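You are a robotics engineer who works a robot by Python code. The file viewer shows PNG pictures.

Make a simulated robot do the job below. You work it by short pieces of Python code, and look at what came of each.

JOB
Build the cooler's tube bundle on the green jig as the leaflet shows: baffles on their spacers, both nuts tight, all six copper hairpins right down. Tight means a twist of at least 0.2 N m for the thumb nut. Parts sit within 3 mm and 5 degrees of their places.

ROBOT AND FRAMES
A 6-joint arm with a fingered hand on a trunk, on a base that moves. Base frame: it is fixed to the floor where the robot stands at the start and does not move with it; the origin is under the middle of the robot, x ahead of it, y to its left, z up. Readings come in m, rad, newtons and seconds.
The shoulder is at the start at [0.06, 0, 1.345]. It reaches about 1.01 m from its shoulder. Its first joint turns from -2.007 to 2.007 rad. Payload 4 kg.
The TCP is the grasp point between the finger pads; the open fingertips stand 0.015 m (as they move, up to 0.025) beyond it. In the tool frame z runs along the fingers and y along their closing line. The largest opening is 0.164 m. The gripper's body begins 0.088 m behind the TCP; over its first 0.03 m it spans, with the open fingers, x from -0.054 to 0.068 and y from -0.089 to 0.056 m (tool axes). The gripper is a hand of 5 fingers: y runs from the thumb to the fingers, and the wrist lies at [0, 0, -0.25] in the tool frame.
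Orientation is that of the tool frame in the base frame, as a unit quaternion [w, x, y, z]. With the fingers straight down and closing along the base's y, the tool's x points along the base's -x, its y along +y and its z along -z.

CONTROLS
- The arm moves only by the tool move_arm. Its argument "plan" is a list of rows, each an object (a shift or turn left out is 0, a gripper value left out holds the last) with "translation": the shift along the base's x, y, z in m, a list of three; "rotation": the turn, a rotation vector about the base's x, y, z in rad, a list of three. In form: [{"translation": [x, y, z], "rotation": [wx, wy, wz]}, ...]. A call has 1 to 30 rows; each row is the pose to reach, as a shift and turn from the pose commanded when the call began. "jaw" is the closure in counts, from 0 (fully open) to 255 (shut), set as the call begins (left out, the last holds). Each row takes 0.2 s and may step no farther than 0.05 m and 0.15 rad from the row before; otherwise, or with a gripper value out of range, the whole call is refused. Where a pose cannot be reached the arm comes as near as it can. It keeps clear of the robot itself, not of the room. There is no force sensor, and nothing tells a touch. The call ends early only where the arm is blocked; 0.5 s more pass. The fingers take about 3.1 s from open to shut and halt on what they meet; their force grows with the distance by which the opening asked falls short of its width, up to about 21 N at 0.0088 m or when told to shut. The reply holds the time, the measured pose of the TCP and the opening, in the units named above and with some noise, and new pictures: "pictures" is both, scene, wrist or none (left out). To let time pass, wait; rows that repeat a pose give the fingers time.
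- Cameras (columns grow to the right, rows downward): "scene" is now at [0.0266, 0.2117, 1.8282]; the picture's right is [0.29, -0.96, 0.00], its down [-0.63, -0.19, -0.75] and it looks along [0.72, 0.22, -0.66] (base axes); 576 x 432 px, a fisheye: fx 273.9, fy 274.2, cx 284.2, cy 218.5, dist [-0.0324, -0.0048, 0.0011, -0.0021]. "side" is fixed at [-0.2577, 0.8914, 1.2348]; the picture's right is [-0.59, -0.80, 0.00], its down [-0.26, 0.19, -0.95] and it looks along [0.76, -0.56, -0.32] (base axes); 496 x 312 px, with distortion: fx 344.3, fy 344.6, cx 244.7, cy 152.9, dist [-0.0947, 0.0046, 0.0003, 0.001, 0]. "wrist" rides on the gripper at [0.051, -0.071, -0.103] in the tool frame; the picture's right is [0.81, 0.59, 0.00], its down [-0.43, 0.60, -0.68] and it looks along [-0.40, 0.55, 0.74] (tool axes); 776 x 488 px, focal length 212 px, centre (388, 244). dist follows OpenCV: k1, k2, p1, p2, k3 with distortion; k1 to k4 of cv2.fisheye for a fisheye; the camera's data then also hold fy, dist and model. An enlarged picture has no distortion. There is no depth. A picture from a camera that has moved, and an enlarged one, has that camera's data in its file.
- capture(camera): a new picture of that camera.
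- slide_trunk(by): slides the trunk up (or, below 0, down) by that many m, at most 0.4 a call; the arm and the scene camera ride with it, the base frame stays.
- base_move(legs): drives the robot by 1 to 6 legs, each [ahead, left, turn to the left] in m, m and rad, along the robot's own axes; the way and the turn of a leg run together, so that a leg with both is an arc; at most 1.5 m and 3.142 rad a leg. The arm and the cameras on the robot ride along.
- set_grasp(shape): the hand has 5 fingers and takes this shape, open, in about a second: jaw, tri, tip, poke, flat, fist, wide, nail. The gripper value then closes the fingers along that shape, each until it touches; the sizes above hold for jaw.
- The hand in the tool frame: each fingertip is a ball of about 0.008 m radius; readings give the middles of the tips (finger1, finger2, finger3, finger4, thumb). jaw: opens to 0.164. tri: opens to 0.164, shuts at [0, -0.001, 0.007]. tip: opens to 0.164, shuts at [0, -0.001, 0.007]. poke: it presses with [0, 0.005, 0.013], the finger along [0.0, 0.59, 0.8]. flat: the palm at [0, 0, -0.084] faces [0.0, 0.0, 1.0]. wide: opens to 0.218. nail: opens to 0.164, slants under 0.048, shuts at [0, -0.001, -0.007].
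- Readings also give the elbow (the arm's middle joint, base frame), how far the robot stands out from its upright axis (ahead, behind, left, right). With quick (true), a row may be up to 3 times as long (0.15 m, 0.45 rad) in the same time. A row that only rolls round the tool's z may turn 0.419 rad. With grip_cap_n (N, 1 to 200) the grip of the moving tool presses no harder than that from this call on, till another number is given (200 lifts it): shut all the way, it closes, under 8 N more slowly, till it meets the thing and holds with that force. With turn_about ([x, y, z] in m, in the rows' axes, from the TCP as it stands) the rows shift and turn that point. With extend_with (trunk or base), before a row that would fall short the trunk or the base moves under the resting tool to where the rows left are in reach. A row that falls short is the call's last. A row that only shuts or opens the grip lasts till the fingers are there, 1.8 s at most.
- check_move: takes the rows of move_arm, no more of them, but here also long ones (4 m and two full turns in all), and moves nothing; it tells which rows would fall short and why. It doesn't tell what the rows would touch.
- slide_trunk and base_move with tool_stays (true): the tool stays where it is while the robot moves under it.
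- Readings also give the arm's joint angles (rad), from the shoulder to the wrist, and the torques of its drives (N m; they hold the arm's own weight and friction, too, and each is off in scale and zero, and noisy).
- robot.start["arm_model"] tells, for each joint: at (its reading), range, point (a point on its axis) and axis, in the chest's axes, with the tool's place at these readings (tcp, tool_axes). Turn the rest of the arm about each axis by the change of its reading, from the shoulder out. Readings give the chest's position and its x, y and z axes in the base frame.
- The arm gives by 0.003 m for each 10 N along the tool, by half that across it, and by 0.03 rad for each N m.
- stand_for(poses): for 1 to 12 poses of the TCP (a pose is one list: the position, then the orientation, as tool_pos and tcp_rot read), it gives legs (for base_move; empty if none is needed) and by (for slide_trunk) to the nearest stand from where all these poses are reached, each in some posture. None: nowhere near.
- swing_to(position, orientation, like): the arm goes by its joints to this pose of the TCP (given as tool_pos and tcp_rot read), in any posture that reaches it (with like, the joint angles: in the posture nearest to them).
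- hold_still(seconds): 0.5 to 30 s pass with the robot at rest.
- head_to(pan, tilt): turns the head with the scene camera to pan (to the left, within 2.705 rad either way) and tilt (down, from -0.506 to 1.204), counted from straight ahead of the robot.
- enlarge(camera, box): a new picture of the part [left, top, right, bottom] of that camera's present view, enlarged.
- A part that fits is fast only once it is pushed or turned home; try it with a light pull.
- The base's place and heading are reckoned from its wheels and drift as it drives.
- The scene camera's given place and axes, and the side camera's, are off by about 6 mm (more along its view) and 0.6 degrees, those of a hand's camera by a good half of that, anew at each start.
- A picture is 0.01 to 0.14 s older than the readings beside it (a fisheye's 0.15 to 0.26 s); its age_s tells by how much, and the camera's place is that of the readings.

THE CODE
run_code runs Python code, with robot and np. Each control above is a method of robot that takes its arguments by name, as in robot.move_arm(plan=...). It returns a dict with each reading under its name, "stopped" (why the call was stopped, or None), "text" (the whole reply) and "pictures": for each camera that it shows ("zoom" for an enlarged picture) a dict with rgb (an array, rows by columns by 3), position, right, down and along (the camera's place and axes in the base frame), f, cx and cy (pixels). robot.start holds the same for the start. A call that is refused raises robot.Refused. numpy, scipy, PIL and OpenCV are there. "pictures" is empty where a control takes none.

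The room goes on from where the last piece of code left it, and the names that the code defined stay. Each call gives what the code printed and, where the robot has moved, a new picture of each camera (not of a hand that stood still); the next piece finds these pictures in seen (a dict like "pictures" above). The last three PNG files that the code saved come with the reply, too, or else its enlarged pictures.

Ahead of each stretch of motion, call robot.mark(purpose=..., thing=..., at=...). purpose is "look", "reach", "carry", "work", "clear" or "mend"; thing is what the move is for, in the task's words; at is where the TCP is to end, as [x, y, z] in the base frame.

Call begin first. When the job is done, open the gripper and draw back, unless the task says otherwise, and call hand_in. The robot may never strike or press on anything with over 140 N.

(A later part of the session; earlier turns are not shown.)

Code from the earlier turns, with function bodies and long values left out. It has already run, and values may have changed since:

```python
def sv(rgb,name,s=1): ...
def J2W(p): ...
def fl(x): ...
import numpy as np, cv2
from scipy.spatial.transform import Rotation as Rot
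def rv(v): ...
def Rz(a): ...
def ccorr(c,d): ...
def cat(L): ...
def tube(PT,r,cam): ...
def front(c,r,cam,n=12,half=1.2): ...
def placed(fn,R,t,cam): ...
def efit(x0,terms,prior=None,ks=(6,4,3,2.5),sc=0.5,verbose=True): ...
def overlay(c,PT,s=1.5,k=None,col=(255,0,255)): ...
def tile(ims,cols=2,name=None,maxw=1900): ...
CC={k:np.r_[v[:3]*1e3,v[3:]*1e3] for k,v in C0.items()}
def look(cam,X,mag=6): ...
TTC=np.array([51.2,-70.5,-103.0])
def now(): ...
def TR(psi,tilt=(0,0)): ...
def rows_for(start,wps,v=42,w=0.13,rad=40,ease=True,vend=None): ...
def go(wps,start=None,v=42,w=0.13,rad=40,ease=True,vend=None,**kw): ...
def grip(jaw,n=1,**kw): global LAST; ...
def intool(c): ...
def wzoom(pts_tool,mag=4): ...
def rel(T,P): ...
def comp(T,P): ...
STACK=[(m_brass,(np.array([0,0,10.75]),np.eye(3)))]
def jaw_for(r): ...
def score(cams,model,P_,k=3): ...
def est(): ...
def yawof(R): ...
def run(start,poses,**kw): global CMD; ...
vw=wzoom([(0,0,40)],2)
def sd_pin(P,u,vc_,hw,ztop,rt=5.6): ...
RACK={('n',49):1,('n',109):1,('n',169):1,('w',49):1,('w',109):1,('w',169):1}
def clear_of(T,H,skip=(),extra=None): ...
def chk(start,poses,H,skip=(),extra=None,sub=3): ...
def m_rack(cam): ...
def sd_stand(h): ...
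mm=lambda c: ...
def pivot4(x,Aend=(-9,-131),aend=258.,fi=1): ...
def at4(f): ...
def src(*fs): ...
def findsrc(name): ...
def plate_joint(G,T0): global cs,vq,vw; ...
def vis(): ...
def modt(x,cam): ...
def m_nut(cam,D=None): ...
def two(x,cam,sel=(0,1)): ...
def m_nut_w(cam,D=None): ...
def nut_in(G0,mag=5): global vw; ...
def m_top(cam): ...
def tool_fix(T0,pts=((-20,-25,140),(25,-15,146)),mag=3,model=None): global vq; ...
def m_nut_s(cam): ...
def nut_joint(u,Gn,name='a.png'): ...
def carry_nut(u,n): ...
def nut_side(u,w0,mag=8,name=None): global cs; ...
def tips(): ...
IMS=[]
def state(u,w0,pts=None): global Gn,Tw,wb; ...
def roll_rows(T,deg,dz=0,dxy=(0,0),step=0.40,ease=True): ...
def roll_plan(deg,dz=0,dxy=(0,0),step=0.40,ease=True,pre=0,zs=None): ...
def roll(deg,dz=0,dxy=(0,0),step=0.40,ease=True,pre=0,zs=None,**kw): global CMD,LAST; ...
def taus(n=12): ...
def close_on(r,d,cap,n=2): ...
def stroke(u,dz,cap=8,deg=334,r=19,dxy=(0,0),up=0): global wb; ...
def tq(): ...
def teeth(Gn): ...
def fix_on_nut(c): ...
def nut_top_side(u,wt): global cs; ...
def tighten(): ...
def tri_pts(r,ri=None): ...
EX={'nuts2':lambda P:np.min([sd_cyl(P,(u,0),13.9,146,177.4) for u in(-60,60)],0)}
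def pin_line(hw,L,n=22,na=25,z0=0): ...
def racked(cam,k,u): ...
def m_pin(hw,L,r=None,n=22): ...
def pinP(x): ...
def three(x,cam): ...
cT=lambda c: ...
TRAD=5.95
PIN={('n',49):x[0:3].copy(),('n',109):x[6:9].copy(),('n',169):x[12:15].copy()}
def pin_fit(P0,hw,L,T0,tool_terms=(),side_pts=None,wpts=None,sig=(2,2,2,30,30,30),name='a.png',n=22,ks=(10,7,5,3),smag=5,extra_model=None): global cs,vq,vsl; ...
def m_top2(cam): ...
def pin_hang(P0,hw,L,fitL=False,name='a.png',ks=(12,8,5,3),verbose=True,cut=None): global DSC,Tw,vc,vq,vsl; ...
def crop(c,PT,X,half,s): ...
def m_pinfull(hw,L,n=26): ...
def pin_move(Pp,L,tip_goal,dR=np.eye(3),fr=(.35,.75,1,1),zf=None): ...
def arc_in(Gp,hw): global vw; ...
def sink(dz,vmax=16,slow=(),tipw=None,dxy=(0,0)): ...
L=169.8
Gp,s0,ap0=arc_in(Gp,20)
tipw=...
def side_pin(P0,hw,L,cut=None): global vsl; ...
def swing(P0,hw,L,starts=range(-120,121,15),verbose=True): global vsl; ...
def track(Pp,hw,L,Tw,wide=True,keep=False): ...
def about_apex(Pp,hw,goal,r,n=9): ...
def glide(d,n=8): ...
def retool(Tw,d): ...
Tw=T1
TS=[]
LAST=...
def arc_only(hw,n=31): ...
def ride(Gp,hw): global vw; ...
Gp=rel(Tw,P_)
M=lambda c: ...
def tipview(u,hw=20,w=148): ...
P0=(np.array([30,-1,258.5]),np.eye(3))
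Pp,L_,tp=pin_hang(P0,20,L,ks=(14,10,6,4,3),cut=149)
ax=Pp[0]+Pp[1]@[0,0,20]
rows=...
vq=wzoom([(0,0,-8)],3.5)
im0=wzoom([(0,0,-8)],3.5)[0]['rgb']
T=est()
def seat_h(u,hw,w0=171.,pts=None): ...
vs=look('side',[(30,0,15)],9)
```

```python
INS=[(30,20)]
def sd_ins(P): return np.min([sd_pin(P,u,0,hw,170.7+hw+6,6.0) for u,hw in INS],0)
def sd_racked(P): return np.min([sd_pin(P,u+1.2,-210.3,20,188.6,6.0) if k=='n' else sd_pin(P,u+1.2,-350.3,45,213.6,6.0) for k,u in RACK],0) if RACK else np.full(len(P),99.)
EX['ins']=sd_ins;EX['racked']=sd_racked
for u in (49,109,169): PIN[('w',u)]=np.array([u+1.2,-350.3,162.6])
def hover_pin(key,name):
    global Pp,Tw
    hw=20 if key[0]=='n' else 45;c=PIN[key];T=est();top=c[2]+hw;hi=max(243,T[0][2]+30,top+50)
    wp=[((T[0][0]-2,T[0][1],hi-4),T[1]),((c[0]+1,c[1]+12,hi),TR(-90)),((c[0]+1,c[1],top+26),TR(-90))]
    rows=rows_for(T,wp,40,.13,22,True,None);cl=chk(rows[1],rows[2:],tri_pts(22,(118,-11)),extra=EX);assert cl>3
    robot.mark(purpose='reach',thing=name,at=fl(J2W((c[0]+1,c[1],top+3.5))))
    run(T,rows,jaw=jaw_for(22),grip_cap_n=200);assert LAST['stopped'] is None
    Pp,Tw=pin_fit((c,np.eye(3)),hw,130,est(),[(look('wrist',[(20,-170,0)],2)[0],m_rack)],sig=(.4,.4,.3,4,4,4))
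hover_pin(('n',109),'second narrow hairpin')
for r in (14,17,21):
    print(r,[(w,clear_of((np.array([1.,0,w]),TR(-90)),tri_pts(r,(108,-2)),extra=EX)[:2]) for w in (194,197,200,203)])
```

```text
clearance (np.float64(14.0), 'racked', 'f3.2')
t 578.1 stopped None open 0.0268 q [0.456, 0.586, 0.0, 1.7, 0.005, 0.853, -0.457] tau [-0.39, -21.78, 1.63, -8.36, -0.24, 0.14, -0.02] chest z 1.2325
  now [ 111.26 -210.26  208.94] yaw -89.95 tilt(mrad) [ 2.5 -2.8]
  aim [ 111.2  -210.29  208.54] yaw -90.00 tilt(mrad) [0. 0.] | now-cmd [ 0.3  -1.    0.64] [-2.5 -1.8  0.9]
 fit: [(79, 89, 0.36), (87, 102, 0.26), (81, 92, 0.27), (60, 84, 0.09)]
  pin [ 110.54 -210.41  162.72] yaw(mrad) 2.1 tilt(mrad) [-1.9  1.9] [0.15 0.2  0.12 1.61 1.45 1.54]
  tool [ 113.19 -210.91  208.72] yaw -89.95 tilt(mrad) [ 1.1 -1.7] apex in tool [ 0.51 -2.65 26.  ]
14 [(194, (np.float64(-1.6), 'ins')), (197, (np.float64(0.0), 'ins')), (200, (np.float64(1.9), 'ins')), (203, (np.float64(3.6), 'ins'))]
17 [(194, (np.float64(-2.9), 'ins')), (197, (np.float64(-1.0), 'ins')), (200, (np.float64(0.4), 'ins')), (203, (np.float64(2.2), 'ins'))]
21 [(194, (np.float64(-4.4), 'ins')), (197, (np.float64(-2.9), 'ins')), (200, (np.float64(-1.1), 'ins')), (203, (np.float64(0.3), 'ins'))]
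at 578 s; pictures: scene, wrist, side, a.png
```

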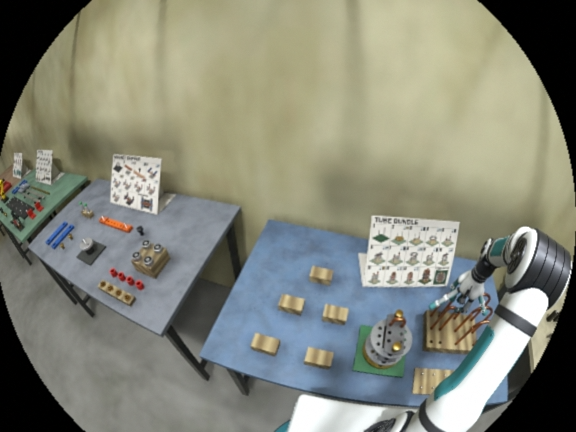

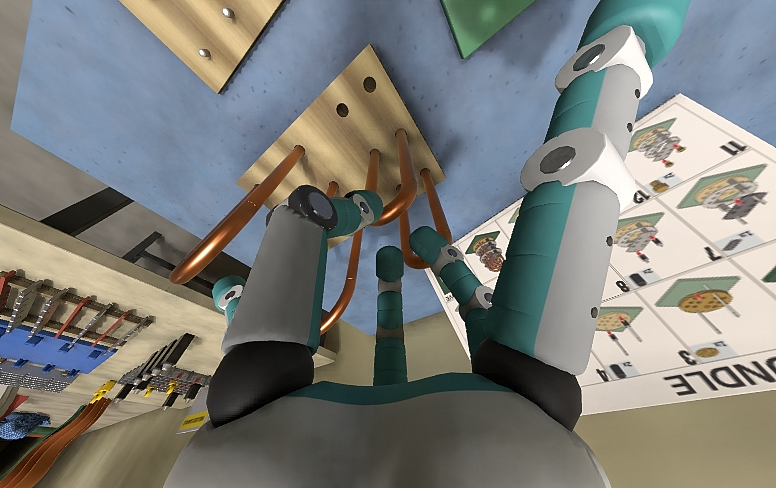

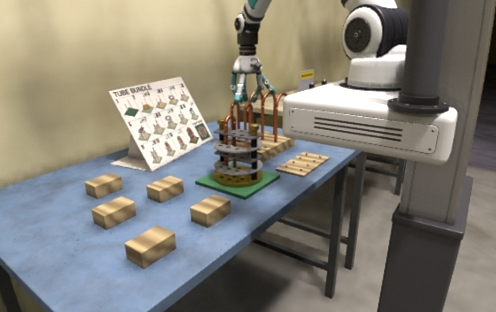

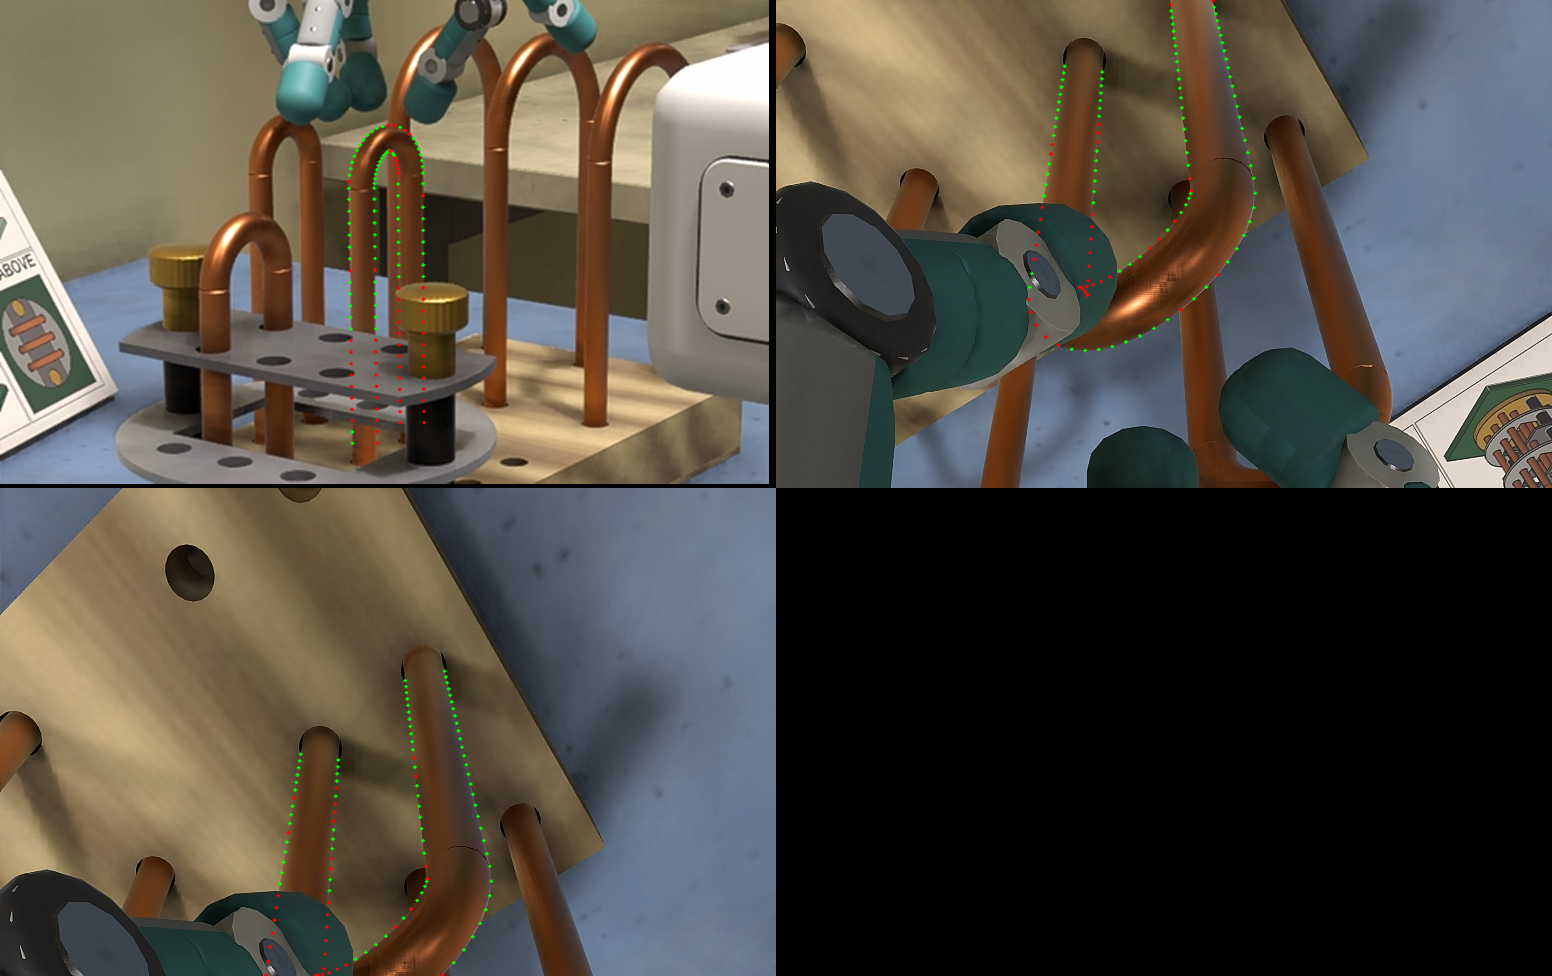

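```python
def take_pin(key,dz=3.6,cap=5):
    global Gp
    hw=20 if key[0]=='n' else 45;ax=Pp[0]+Pp[1]@[0,0,hw];tg=ax+(0.9,0,dz);T=est()
    go([((tg[0],tg[1],tg[2]+12),T[1]),(tg,T[1])],start=(Tw[0],T[1]),v=11,rad=4);assert LAST['stopped'] is None
    Gp=rel((tg,Tw[1]),Pp);rz,s=ride(Gp,hw);assert s>30 and abs(rz)<2.2
    grip(jaw_for(9.5),grip_cap_n=cap);rz,s=ride(Gp,hw);assert s>28 and -2<rz<3;RACK.pop(key);return dz-rz
def bring_pin(u,hw,name,za,aim=(2.4,2.0),gap=5.5,via=None):
    T=est();h=(146.75 if hw==20 else 112.75)+gap+L+hw+za;robot.mark(purpose='carry',thing=name,at=fl(J2W((u,0,171+hw+10))))
    wp=[(T[0]+(0,0,52),T[1])]+(via or [((u+(T[0][0]-u)*.3,-160,335),T[1]),((u+aim[0],-85,h+6),T[1]),((u+aim[0],aim[1]-15,h+4),T[1])])+[((u+aim[0],aim[1],h),T[1])]
    for v in np.arange(19,40,.5):
        rows=rows_for(T,wp,v,.13,24,True,[.85,.65,.45,.27,.12,.03])
        if len(rows)<=30: break
    print(len(rows),v);run(T,rows);assert LAST['stopped'] is None;print(np.round(np.array(LAST['fingertips'])*1e3,1).tolist())
def hover_fit(u,hw,za,n=2):
    global Pp,tp,TS
    T=est();ax=T[0]+(0.3,-2.3,-za);Pq=swing((ax*(0,0,1)+(u,0,-hw),np.eye(3)),hw,L,starts=(-60,80));R0=rv([0,Rot.from_matrix(Pq[1]).as_rotvec()[1]/.81/.81*.8,0]);ax[2]=Pq[0][2]+hw
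    Pp,L_,tp=pin_hang((ax-R0@[0,0,hw],R0),hw,L,ks=(12,8,5,3));TS=[];P_,t=track(Pp,hw,L,Tw,wide=False);TS.append(t)
    for k in range(n):
        robot.hold_still(seconds=0.5+.11*k);P_,t=track(Pp,hw,L,Tw,wide=False);TS.append(t)
    tile(IMS[-n-2:],6,'b.png');print(np.round(np.mean(TS,0),2))
za=take_pin(('n',109));print(za)
bring_pin(0,20,'second narrow hairpin into the middle row',za)
hover_fit(0,20,za)
```

```text
t 579.2 stopped None open 0.0268 q [0.456, 0.62, 0.0, 1.712, 0.005, 0.81, -0.457] tau [-0.75, -22.02, 1.67, -7.97, -0.13, 0.02, -0.03] chest z 1.2325
  now [ 108.75 -208.89  185.54] yaw -90.07 tilt(mrad) [ 2.2 -1.2]
  aim [ 111.48 -210.37  186.32] yaw -90.00 tilt(mrad) [ 0. -0.] | now-cmd [-0.5  -0.16 -0.36] [-2.8 -0.2 -1.3]
  ride [-1.2  0.4 -1.1  6.7] score 50 [np.int64(49), np.int64(50), np.int64(49), np.int64(16), np.int64(19), np.int64(19), np.int64(18), np.int64(16), np.int64(14), np.int64(9), np.int64(11), np.int64(7)]
t 580.7 stopped None open 0.0086 q [0.456, 0.62, 0.0, 1.712, 0.005, 0.808, -0.457] tau [-0.21, -23.29, 1.55, -8.33, -0.22, 0.02, -0.03] chest z 1.2325
  tips [[104.1, -34.0, -3.4], [6.6, 10.0, 6.6], [-6.2, 9.8, 6.6], [-103.1, -33.5, -1.7], [0.2, -12.7, 5.7]] r [109.5  12.   11.6 108.4  12.7]
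  ride [-1.3 -0.1 -0.2 10.3] score 45 [np.int64(45), np.int64(42), np.int64(42), np.int64(17), np.int64(9), np.int64(20), np.int64(12), np.int64(10), np.int64(11), np.int64(8), np.int64(12), np.int64(14)]
3.812651994563745
24 19.0
t 586.2 stopped None open 0.0089 q [0.084, -0.03, 0.0, 2.155, 0.003, 1.012, -0.084] tau [0.13, -11.42, 1.63, -9.66, -0.15, 0.04, -0.07] chest z 1.2334
  now [  0.3    3.5  346.84] yaw -90.03 tilt(mrad) [-0.3 -2.1]
  aim [  2.4    2.   345.86] yaw -90.00 tilt(mrad) [ 0. -0.] | now-cmd [-1.08  0.2   1.54] [-5.3 -1.1 -0.6]
[[93.4, -31.7, 3.2], [6.1, 7.8, 5.6], [-7.1, 8.3, 5.7], [-101.2, -33.9, -0.1], [0.2, -12.7, 5.7]]
  t 586.2 score 176 bend -0.73 tips -2.81 w 149.22 lean 12.4
 fit: [(41, 70, 0.61), (56, 74, 0.59), (71, 83, 0.25), (97, 115, 0.23), (94, 137, 0.62), (234, 262, 0.33), (140, 161, 0.53), (231, 270, 0.39), (152, 154, 0.28)]
  tool [  2.36   0.6  347.09] yaw -89.89 tilt(mrad) [10.5  4.9] minus est [ 0.75 -1.61  1.54] head [ 0.5  0.3 -0.4  0.5 -0.3  0.5]
  pin [ -1.83   1.01 321.62] yaw(mrad) 3.3 tilt(mrad) [14.1 24.3] L 169.80 [0.09 0.1  0.14 0.52 0.53 1.3  0.02]
  tips [[-6.01, 23.41, 152.17], [-5.89, -16.59, 151.61]] apex in tool [ 0.08 -3.68  5.49]
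  t 586.2 score 59 tips (-7.61 4.50) yaw 17
  t 586.2 score 64 tips (-6.47 2.77) yaw 0
  t 586.2 score 60 tips (-6.01 3.30) yaw 0
[ -6.7    3.52 151.91]
at 587 s; pictures: scene, wrist, side, a.png, b.png
```

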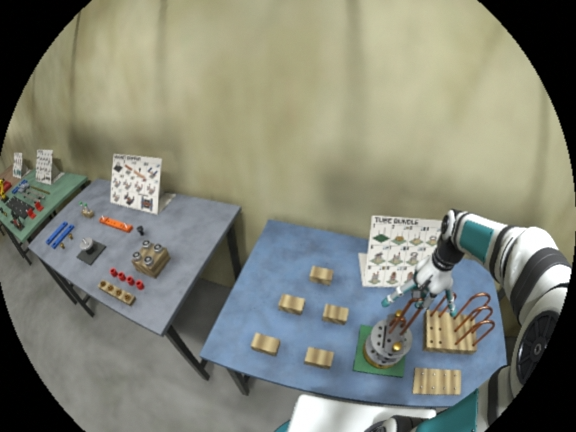

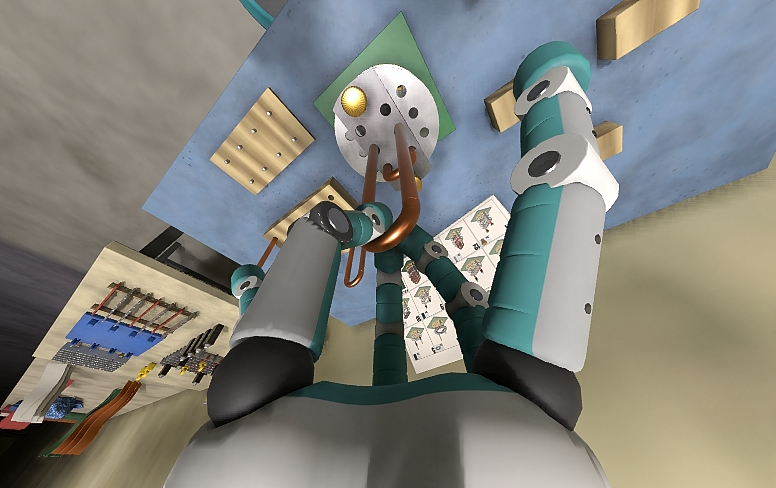

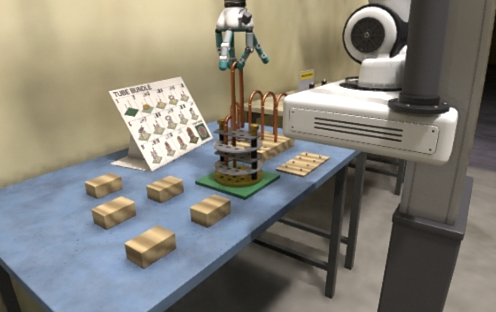

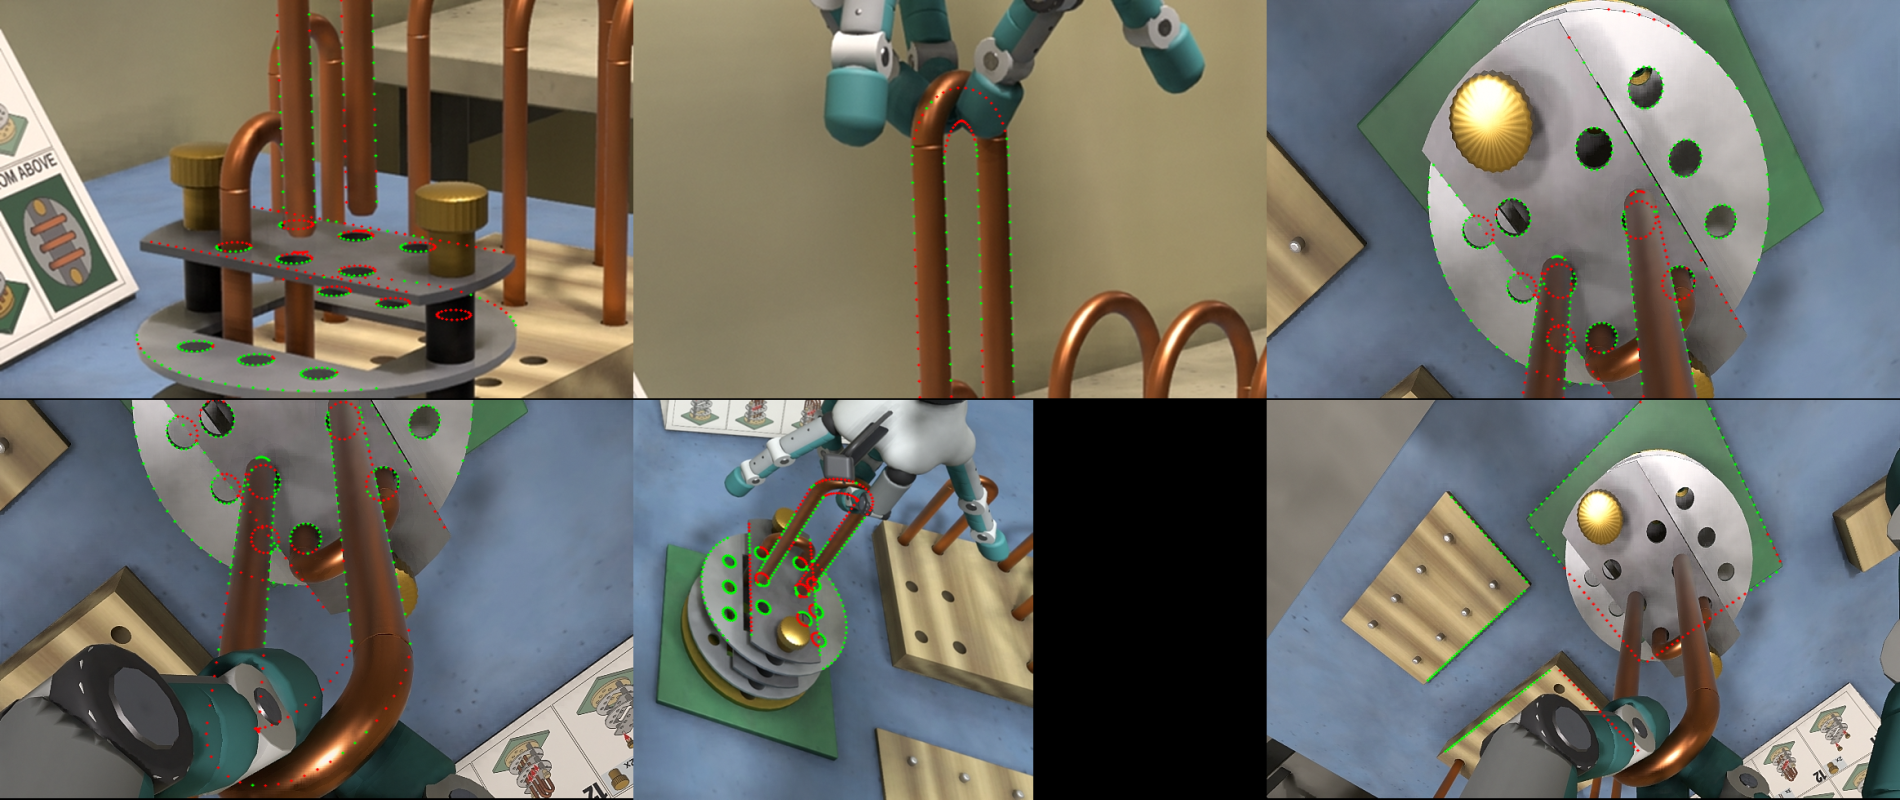

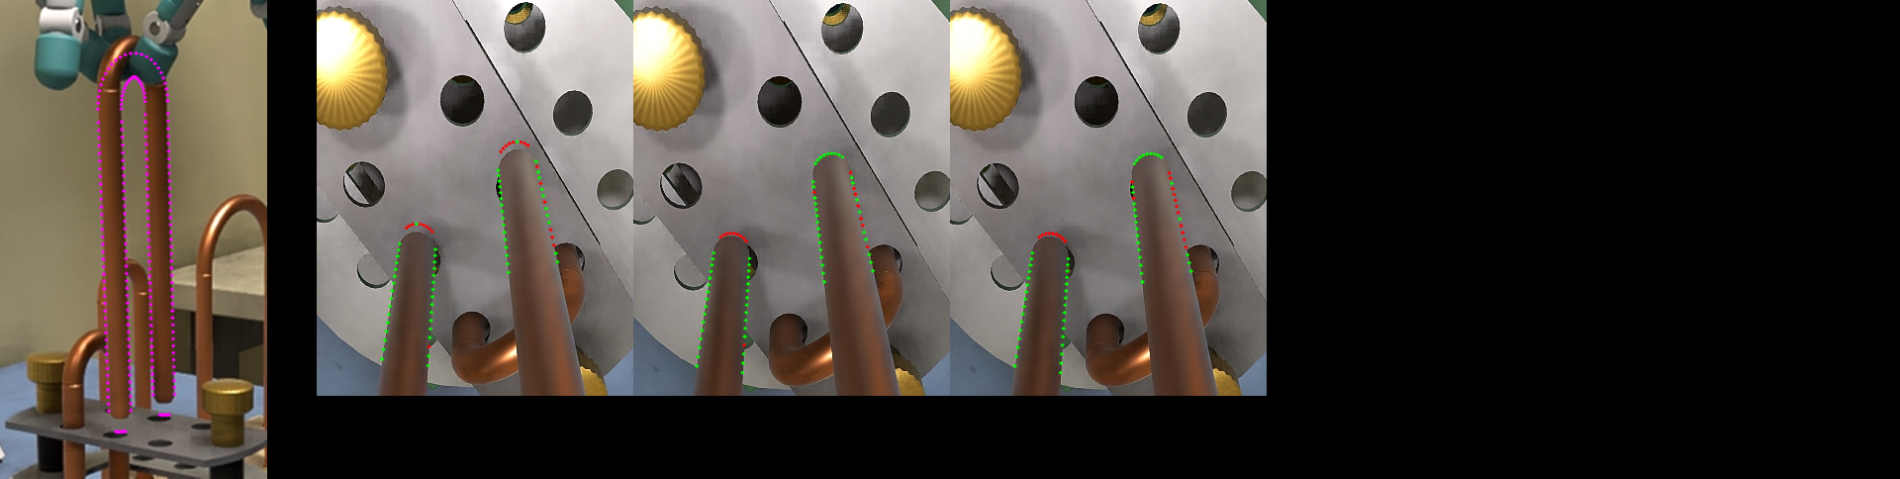

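```python
def side_height(Pq,hw):
    """search the height with the tips' ends and the bend in the side camera"""
    c=Pq[0];cs_=[ccorr(v,CC['side']) for v in look('side',[(c[0],0,c[2]-L+5),(c[0],0,c[2]+hw*.4)],7)]
    a=np.linspace(.3,np.pi-.3,25);arc=(np.c_[0*a,hw*np.cos(a),hw*np.sin(a)],np.c_[0*a,-np.sin(a),np.cos(a)])
    m=lambda cam:cat([tube(arc,TRAD,cam)]+[front((0,v,-L),4.3,cam,12,0.8) for v in(-hw,hw)])
    dz=np.arange(-8,12.1,.4);sc=np.array([score(cs_,m,(c+(0,0,z),Pq[1]),k=2.5) for z in dz]);sm=np.convolve(sc,[1,2,1],'same');z=dz[sm.argmax()];print('  height %+.1f'%z,sc.max(),np.sort(sc)[-8:]);return (c+(0,0,z),Pq[1])
def hover_fit(u,hw,za,n=2):
    global Pp,tp,TS
    T=est();ax=T[0]+(0.3,-2.3,-za);Pq=swing((ax*(0,0,1)+(u,0,-hw),np.eye(3)),hw,L,starts=(-60,80));Pq=side_height(Pq,hw)
    R0=rv([0,Rot.from_matrix(Pq[1]).as_rotvec()[1]/.81/.81*.8,0]);ax[2]=Pq[0][2]+hw;ax[0]-=1
    Pp,L_,tp=pin_hang((ax-R0@[0,0,hw],R0),hw,L,ks=(12,8,5,3));TS=[];P_,t=track(Pp,hw,L,Tw,wide=False);TS.append(t)
    for k in range(n):
        robot.hold_still(seconds=0.5+.11*k);P_,t=track(Pp,hw,L,Tw,wide=False);TS.append(t)
    tile(IMS[-n-2:],6,'b.png');print(np.round(np.mean(TS,0),2))
hover_fit(0,20,za,n=1)
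```

```text
t 586.2 score 180 bend -0.78 tips -2.92 w 149.19 lean 12.7
  height +0.0 32 [19 19 20 20 20 23 27 32]
 fit: [(53, 69, 0.47), (54, 84, 0.79), (66, 86, 0.37), (86, 110, 0.37), (95, 134, 0.47), (233, 260, 0.33), (140, 163, 0.45), (237, 267, 0.4), (153, 155, 0.29)]
  tool [  2.87  -0.03 347.03] yaw -89.88 tilt(mrad) [10.5  5.2] minus est [ 1.26 -2.24  1.49] head [ 0.3 -0.1 -0.1  0.  -0.2  0.3]
  pin [ -1.95   0.72 320.27] yaw(mrad) 4.8 tilt(mrad) [ 9.6 18.6] L 169.79 [0.08 0.09 0.08 0.51 0.52 1.32 0.02]
  tips [[-5.2, 22.34, 150.71], [-5.01, -17.65, 150.32]] apex in tool [ 0.5  -4.42  6.79]
  t 586.2 score 62 tips (-5.24 2.47) yaw -1
  t 586.2 score 61 tips (-5.44 2.58) yaw -0
[ -5.34   2.52 150.52]
at 588 s; pictures: scene, wrist, side, a.png, b.png
```

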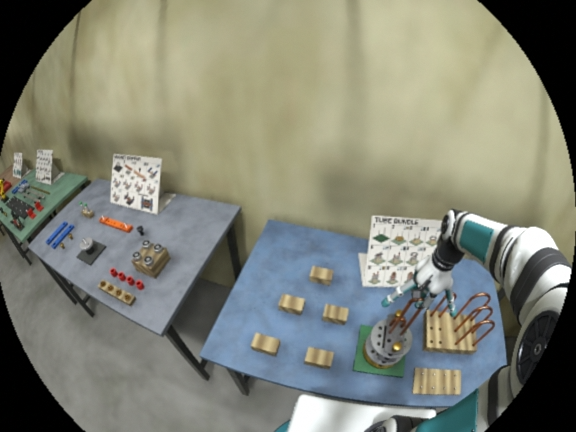

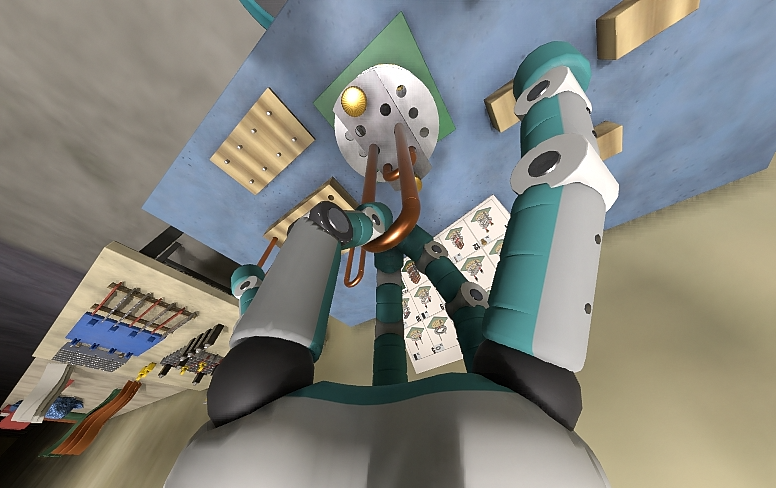

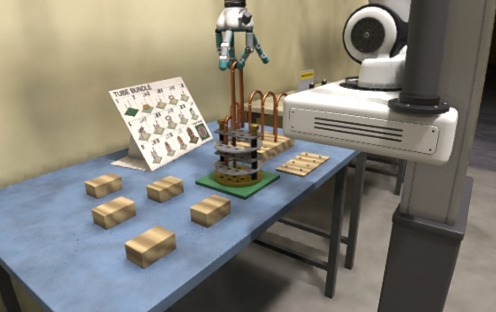

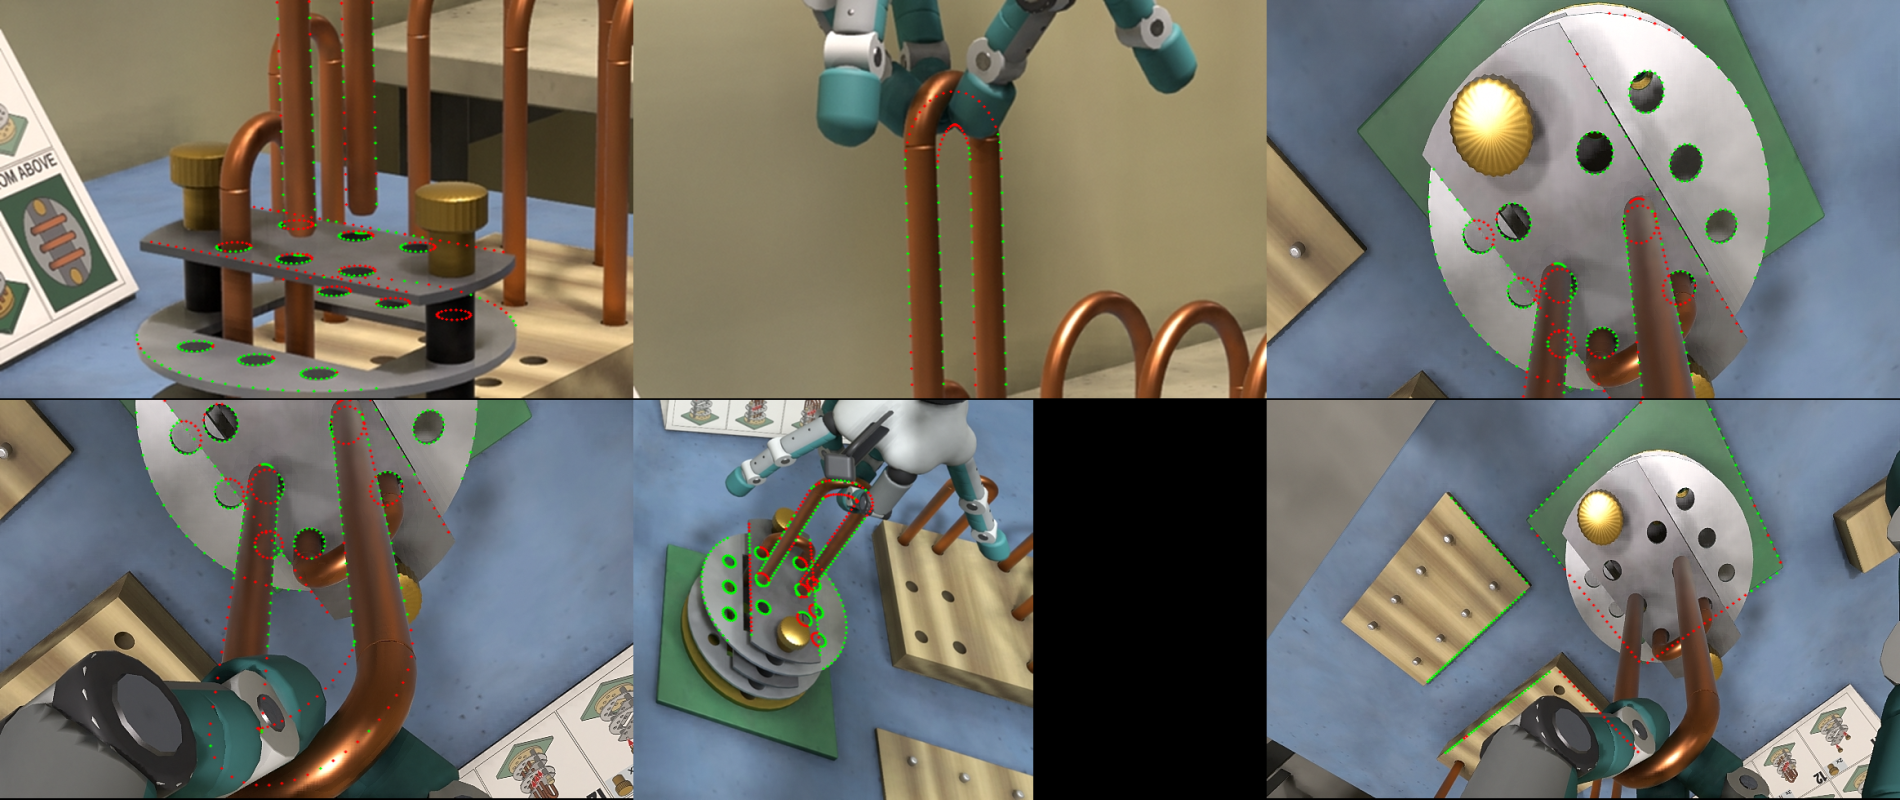

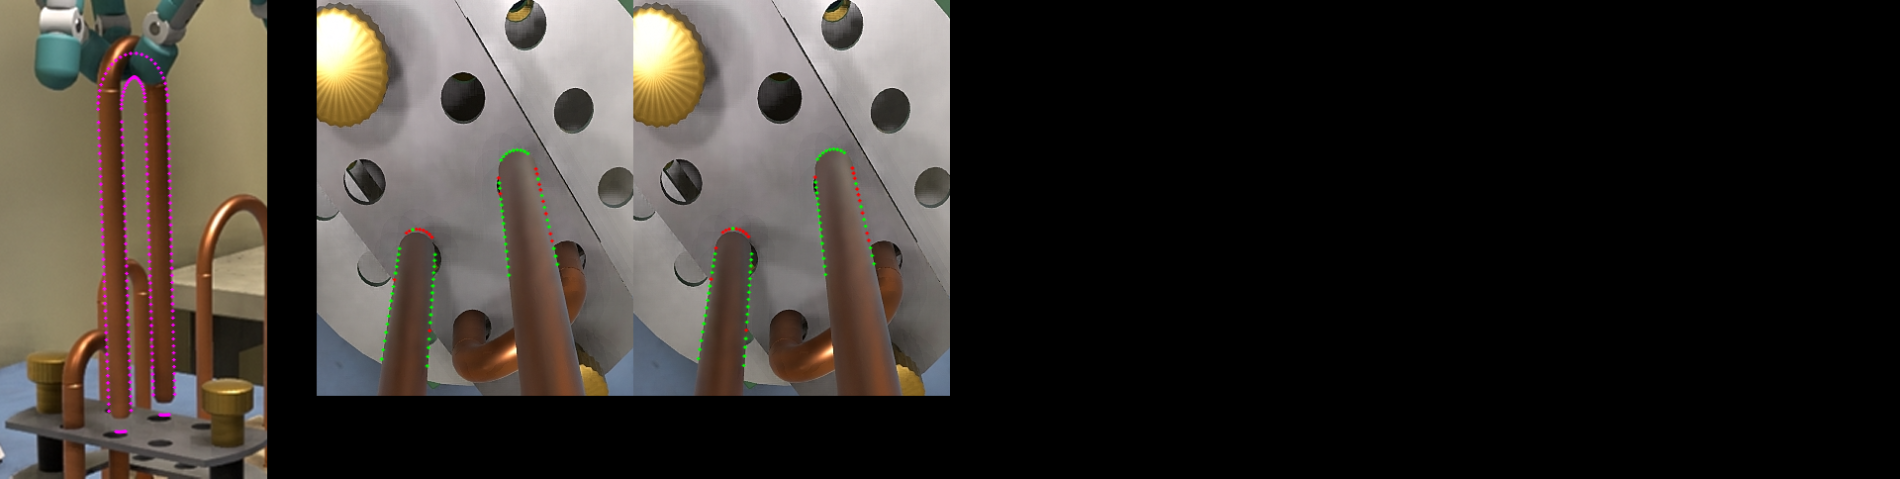

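```python
def apex_tool(hw,lean=.015,zs=np.arange(5,-13,-1.5)):
    """apex of the held hairpin in the tool frame, searched over its height"""
    global vw
    R=TR(-90).T@rv([0,lean,0]);vw=wzoom([(4,0,hw*.2)],3.5 if hw<30 else 2.6);c=intool(vw[0]);m=arc_only(hw);res=[]
    for z in zs:
        def ps(x): Rr=rv([x[3]*1e-3,0,x[4]*1e-3])@R;return np.array(x[:3])-Rr@[0,0,hw],Rr
        x0=np.array([0,-1,z,0,0]);x,sd=efit(x0,[((lambda x:c),lambda x,cam:placed(m,*ps(x)[::-1],cam))],prior=lambda x:(x-x0)/np.array([1,.5,2,40,15]),ks=(8,5,3),verbose=False);res.append((score([c],m,ps(x)),x,ps(x)))
    s,x,g=max(res,key=lambda r:r[0]);print('  apex in tool',np.round(x,1),'score',s,[int(r[0]) for r in res]);IMS.append(overlay(c,placed(m,g[1],g[0],TTC),1,k=3)[40:440,180:600]);return x[:3],s
def hover_fit(u,hw,n=1):
    global Pp,tp,TS,ap0
    ap0,s=apex_tool(hw);T=est();Tn=now();ax=T[0]*(1,1,.5)+Tn[0]*(0,0,.5)+(0.9,-2.3,.3)+T[1]@ap0
    Pq=swing((ax*(0,0,1)+(u,0,-hw),np.eye(3)),hw,L,starts=(-60,80));R0=rv([0,Rot.from_matrix(Pq[1]).as_rotvec()[1]/.81/.81*.8,0])
    Pp,L_,tp=pin_hang((ax-R0@[0,0,hw],R0),hw,L,ks=(12,8,5,3));TS=[];P_,t=track(Pp,hw,L,Tw,wide=False);TS.append(t)
    for k in range(n):
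        robot.hold_still(seconds=0.55+.11*k);P_,t=track(Pp,hw,L,Tw,wide=False);TS.append(t)
    tile(IMS[-n-3:],6,'b.png');print(np.round(np.mean(TS,0),2))
hover_fit(0,20,n=0)
```

```text
apex in tool [ -0.8  -1.2   0.3  22.5 -27.7] score 49 [49, 49, 49, 49, 49, 13, 14, 11, 18, 14, 14, 7]
  t 586.2 score 170 bend -0.60 tips -2.91 w 156.27 lean 13.8
 fit: [(55, 71, 0.58), (60, 80, 0.37), (74, 87, 0.2), (99, 122, 0.29), (103, 143, 0.52), (237, 263, 0.33), (142, 164, 0.58), (232, 265, 0.38), (151, 153, 0.26)]
  tool [  2.73   0.01 346.93] yaw -89.90 tilt(mrad) [10.2  4.4] minus est [ 1.11 -2.19  1.38] head [ 0.4 -0.5  0.3 -0.5 -0.3  0.2]
  pin [ -0.56  -0.08 327.79] yaw(mrad) 11.8 tilt(mrad) [23.1 39.1] L 169.80 [0.08 0.09 0.07 0.48 0.47 1.26 0.02]
  tips [[-7.43, 23.82, 158.63], [-6.97, -16.16, 157.69]] apex in tool [-0.55 -2.51 -0.83]
  t 586.2 score 70 tips (-6.75 3.44) yaw 11
[ -6.75   3.44 158.13]
at 588 s; pictures: a.png, b.png
```

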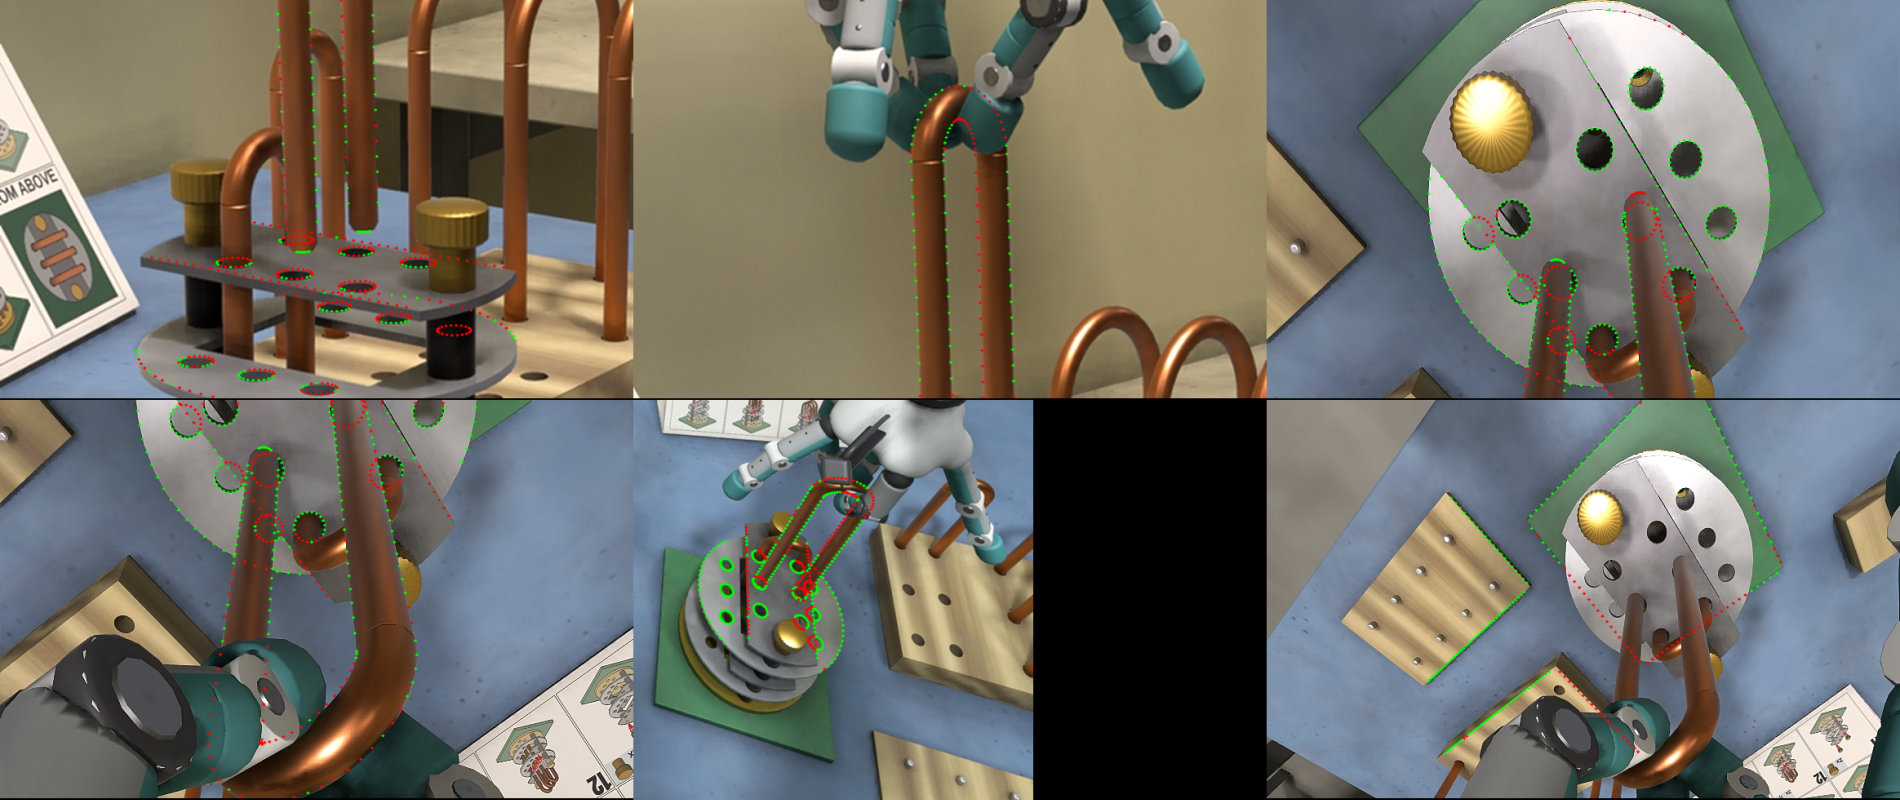

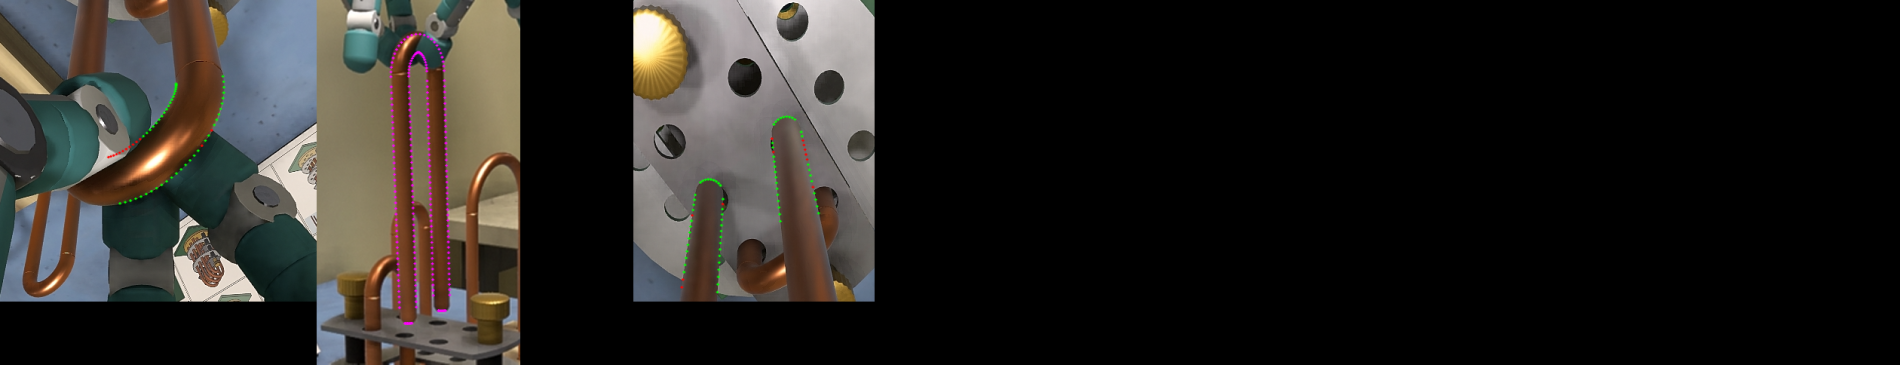

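```python
def line_up(u,hw,wtop,gap=3.3,n=2,rows=8):
    global Pp,Tw,TS,Gp
    tm=np.mean(TS+[tp.mean(0)],0);S=STACK[-1][1] if hw==20 else STACK[-2][1];goal=np.array([u+S[0][0],S[0][1]*.7,wtop+gap]);d=goal-tm;y=-yawof(Pp[1]);print('shift',np.round(d,2),'yaw',round(y*1e3))
    T=est();ss=[(lambda s:s-np.sin(2*np.pi*s)/(2*np.pi))((i+1)/rows) for i in range(rows)];R=Rz(y)
    run(T,[(tm+d*a+Rz(y*a)@(T[0]-tm),Rz(y*a)@T[1]) for a in ss]);assert LAST['stopped'] is None
    Gp=rel(Tw,Pp);Tw=retool((tm+R@(Tw[0]-tm),R@Tw[1]),d);Pp=comp(Tw,Gp);TS=[]
    for k in range(n):
        if k: robot.hold_still(seconds=0.62)
        P_,t=track(Pp,hw,L,Tw,wide=False);TS.append(t)
    e=np.mean(TS,0)-goal;print('off',np.round(e,2));vs=look('side',[(u,0,wtop+5)],10 if hw==20 else 7)
    tile(IMS[-n:]+[cv2.resize(vs[0]['rgb'],None,fx=1.28,fy=1.28)],3,'b.png');return e,P_
e,P_=line_up(0,20,146.75)
```

```text
shift [ 7.   -3.93 -8.1 ] yaw -12
t 589.5 stopped None open 0.0089 q [0.094, 0.005, 0.0, 2.143, 0.002, 0.991, -0.084] tau [-0.28, -12.39, 1.71, -9.29, -0.18, 0.03, -0.09] chest z 1.2334
  now [  8.15  -0.88 336.16] yaw -90.49 tilt(mrad) [ 1.7 -1.1]
  aim [  8.6   -1.82 337.45] yaw -90.68 tilt(mrad) [ 0. -0.] | now-cmd [-0.21 -0.15 -1.05] [-3.2 -0.   3.2]
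  t 589.5 score 73 tips (-1.16 -0.66) yaw -1
  t 589.5 score 74 tips (0.53 -0.11) yaw -0
off [-0.34 -0.1  -1.06]
at 590 s; pictures: scene, wrist, side, b.png
```

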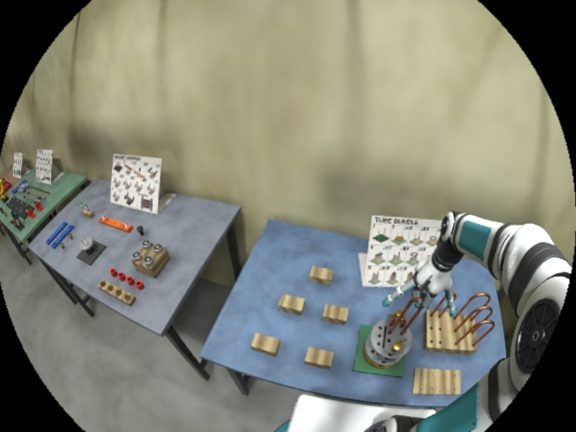

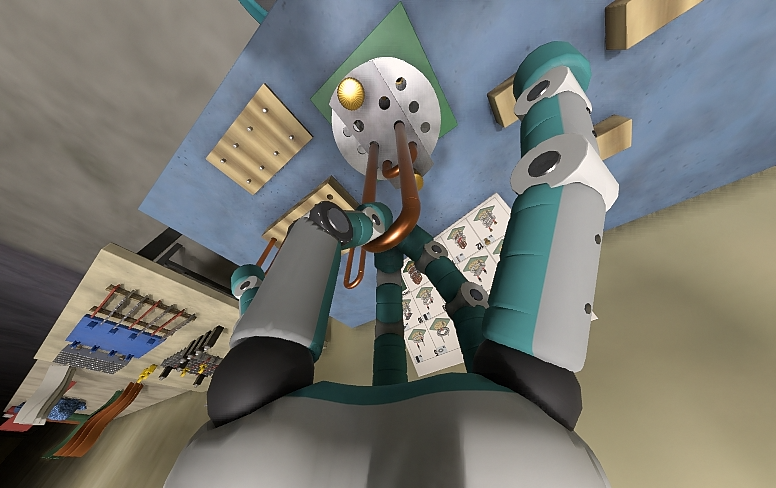

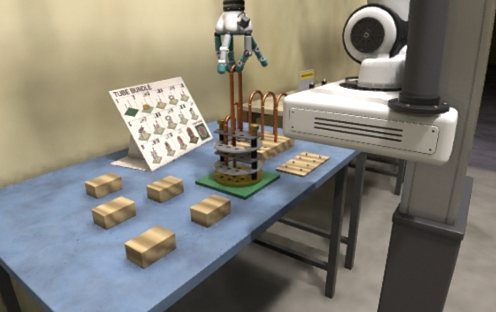

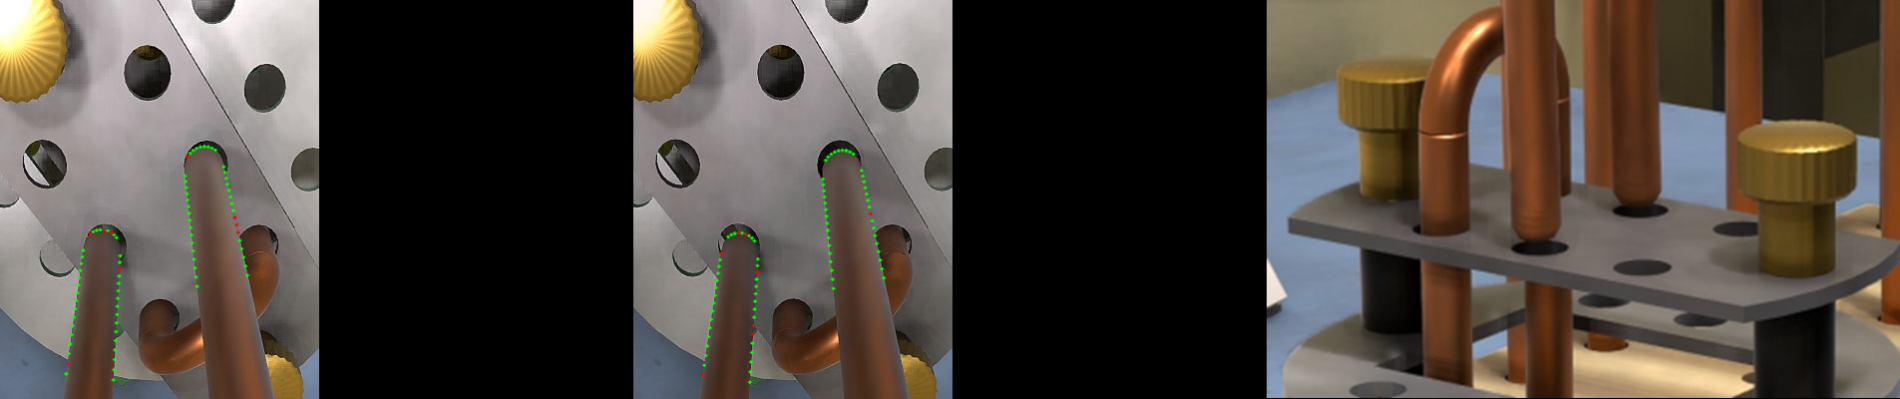

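```python
def enter(u,hw,wtop,e,P_):
    global tipw
    tw=(P_[0]+P_[1]@[0,0,-L])[2];dz=tw-wtop+5;T=est();a0,s=apex_tool(hw,zs=ap0[2]+np.array([1.,-1,-3,-5]))
    run(T,[(T[0]+(-e[0]*min(1,2*a)*.7,-e[1]*min(1,2*a)*.7,-dz*a),T[1]) for a in (.12,.36,.64,.88,1)]);assert LAST['stopped'] is None
    a1,s=apex_tool(hw,zs=a0[2]+np.array([1.,-1,-3,-5,-7]));tipw=tw-dz;vs=look('side',[(u,0,wtop)],10 if hw==20 else 7);IMS.append(cv2.resize(vs[0]['rgb'],None,fx=1.28,fy=1.28))
    ok=s>30 and np.linalg.norm(a1-a0)<1.3;print('entered',ok);return ok,a1
def through(u,hw,w2,e,P_,a1):
    """bend over the holes, then the tips through the next plate (top at w2)"""
    global tipw
    ax=P_[0]+P_[1]@[0,0,hw];d=np.array([u-.3,-.25])-(ax[:2]-.7*e[:2]);T=est();print('bend shift',np.round(d,2));dz=tipw-w2+8
    zs=[];z=0;v=2.
    while z<dz-.2:
        g=tipw-z-w2;v=min(v+4,13,4.2 if -3<g<6 else (max(4.2,g-4.5) if g>0 else 6),max(2.2,(dz-z)*.7));z=min(dz,z+v);zs.append(z)
    zs[-1]=dz;sm=lambda s:s*s*(3-2*s)
    run(T,[(T[0]+np.r_[d*sm(min(1,z/(dz-20))),-z],T[1]) for z in zs]);assert LAST['stopped'] is None;tipw-=dz
    a2,s=apex_tool(hw,zs=a1[2]+np.array([1.,-1,-3,-5,-7,-9]));vs=look('side',[(u,0,w2)],9 if hw==20 else 7);IMS.append(cv2.resize(vs[0]['rgb'],None,fx=1.28,fy=1.28))
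    ok=s>30 and a2[2]>a1[2]-2.5;print('through',ok);return ok,a2
ok,a1=enter(0,20,146.75,e,P_)
if ok: ok,a2=through(0,20,78.75,e,P_,a1)
tile(IMS[-4:],4,'a.png');
```

```text
apex in tool [ -0.8  -1.2   0.1  11.8 -31.5] score 49 [49, 49, 16, 19]
t 591.3 stopped None open 0.0089 q [0.093, 0.017, 0.0, 2.149, 0.002, 0.972, -0.084] tau [-0.3, -12.41, 1.78, -8.82, -0.19, 0.01, -0.05] chest z 1.2334
  now [  8.96  -0.94 329.92] yaw -90.53 tilt(mrad) [ 1.4 -3.1]
  aim [  8.86  -1.75 330.25] yaw -90.68 tilt(mrad) [ 0. -0.] | now-cmd [ 0.36 -0.28 -0.08] [-3.6 -2.   2.7]
  apex in tool [ -0.8  -1.3  -0.1  17.7 -28. ] score 50 [50, 50, 15, 19, 13]
entered True
bend shift [-8.52  4.57]
t 593.5 stopped None open 0.009 q [0.082, 0.115, 0.0, 2.244, 0.002, 0.778, -0.073] tau [-0.76, -13.42, 1.7, -8.35, -0.24, 0.08, 0.0] chest z 1.2334
  now [ -0.21   2.07 258.95] yaw -90.58 tilt(mrad) [ 0.6 -1.5]
  aim [  0.34   2.83 259.25] yaw -90.68 tilt(mrad) [ 0. -0.] | now-cmd [-0.3  -1.84 -0.05] [-4.4 -0.5  1.7]
  apex in tool [ -0.8  -1.6   0.1 -26.1 -40.1] score 44 [44, 44, 9, 8, 18, 18]
through True
at 594 s; pictures: scene, wrist, side, a.png
```

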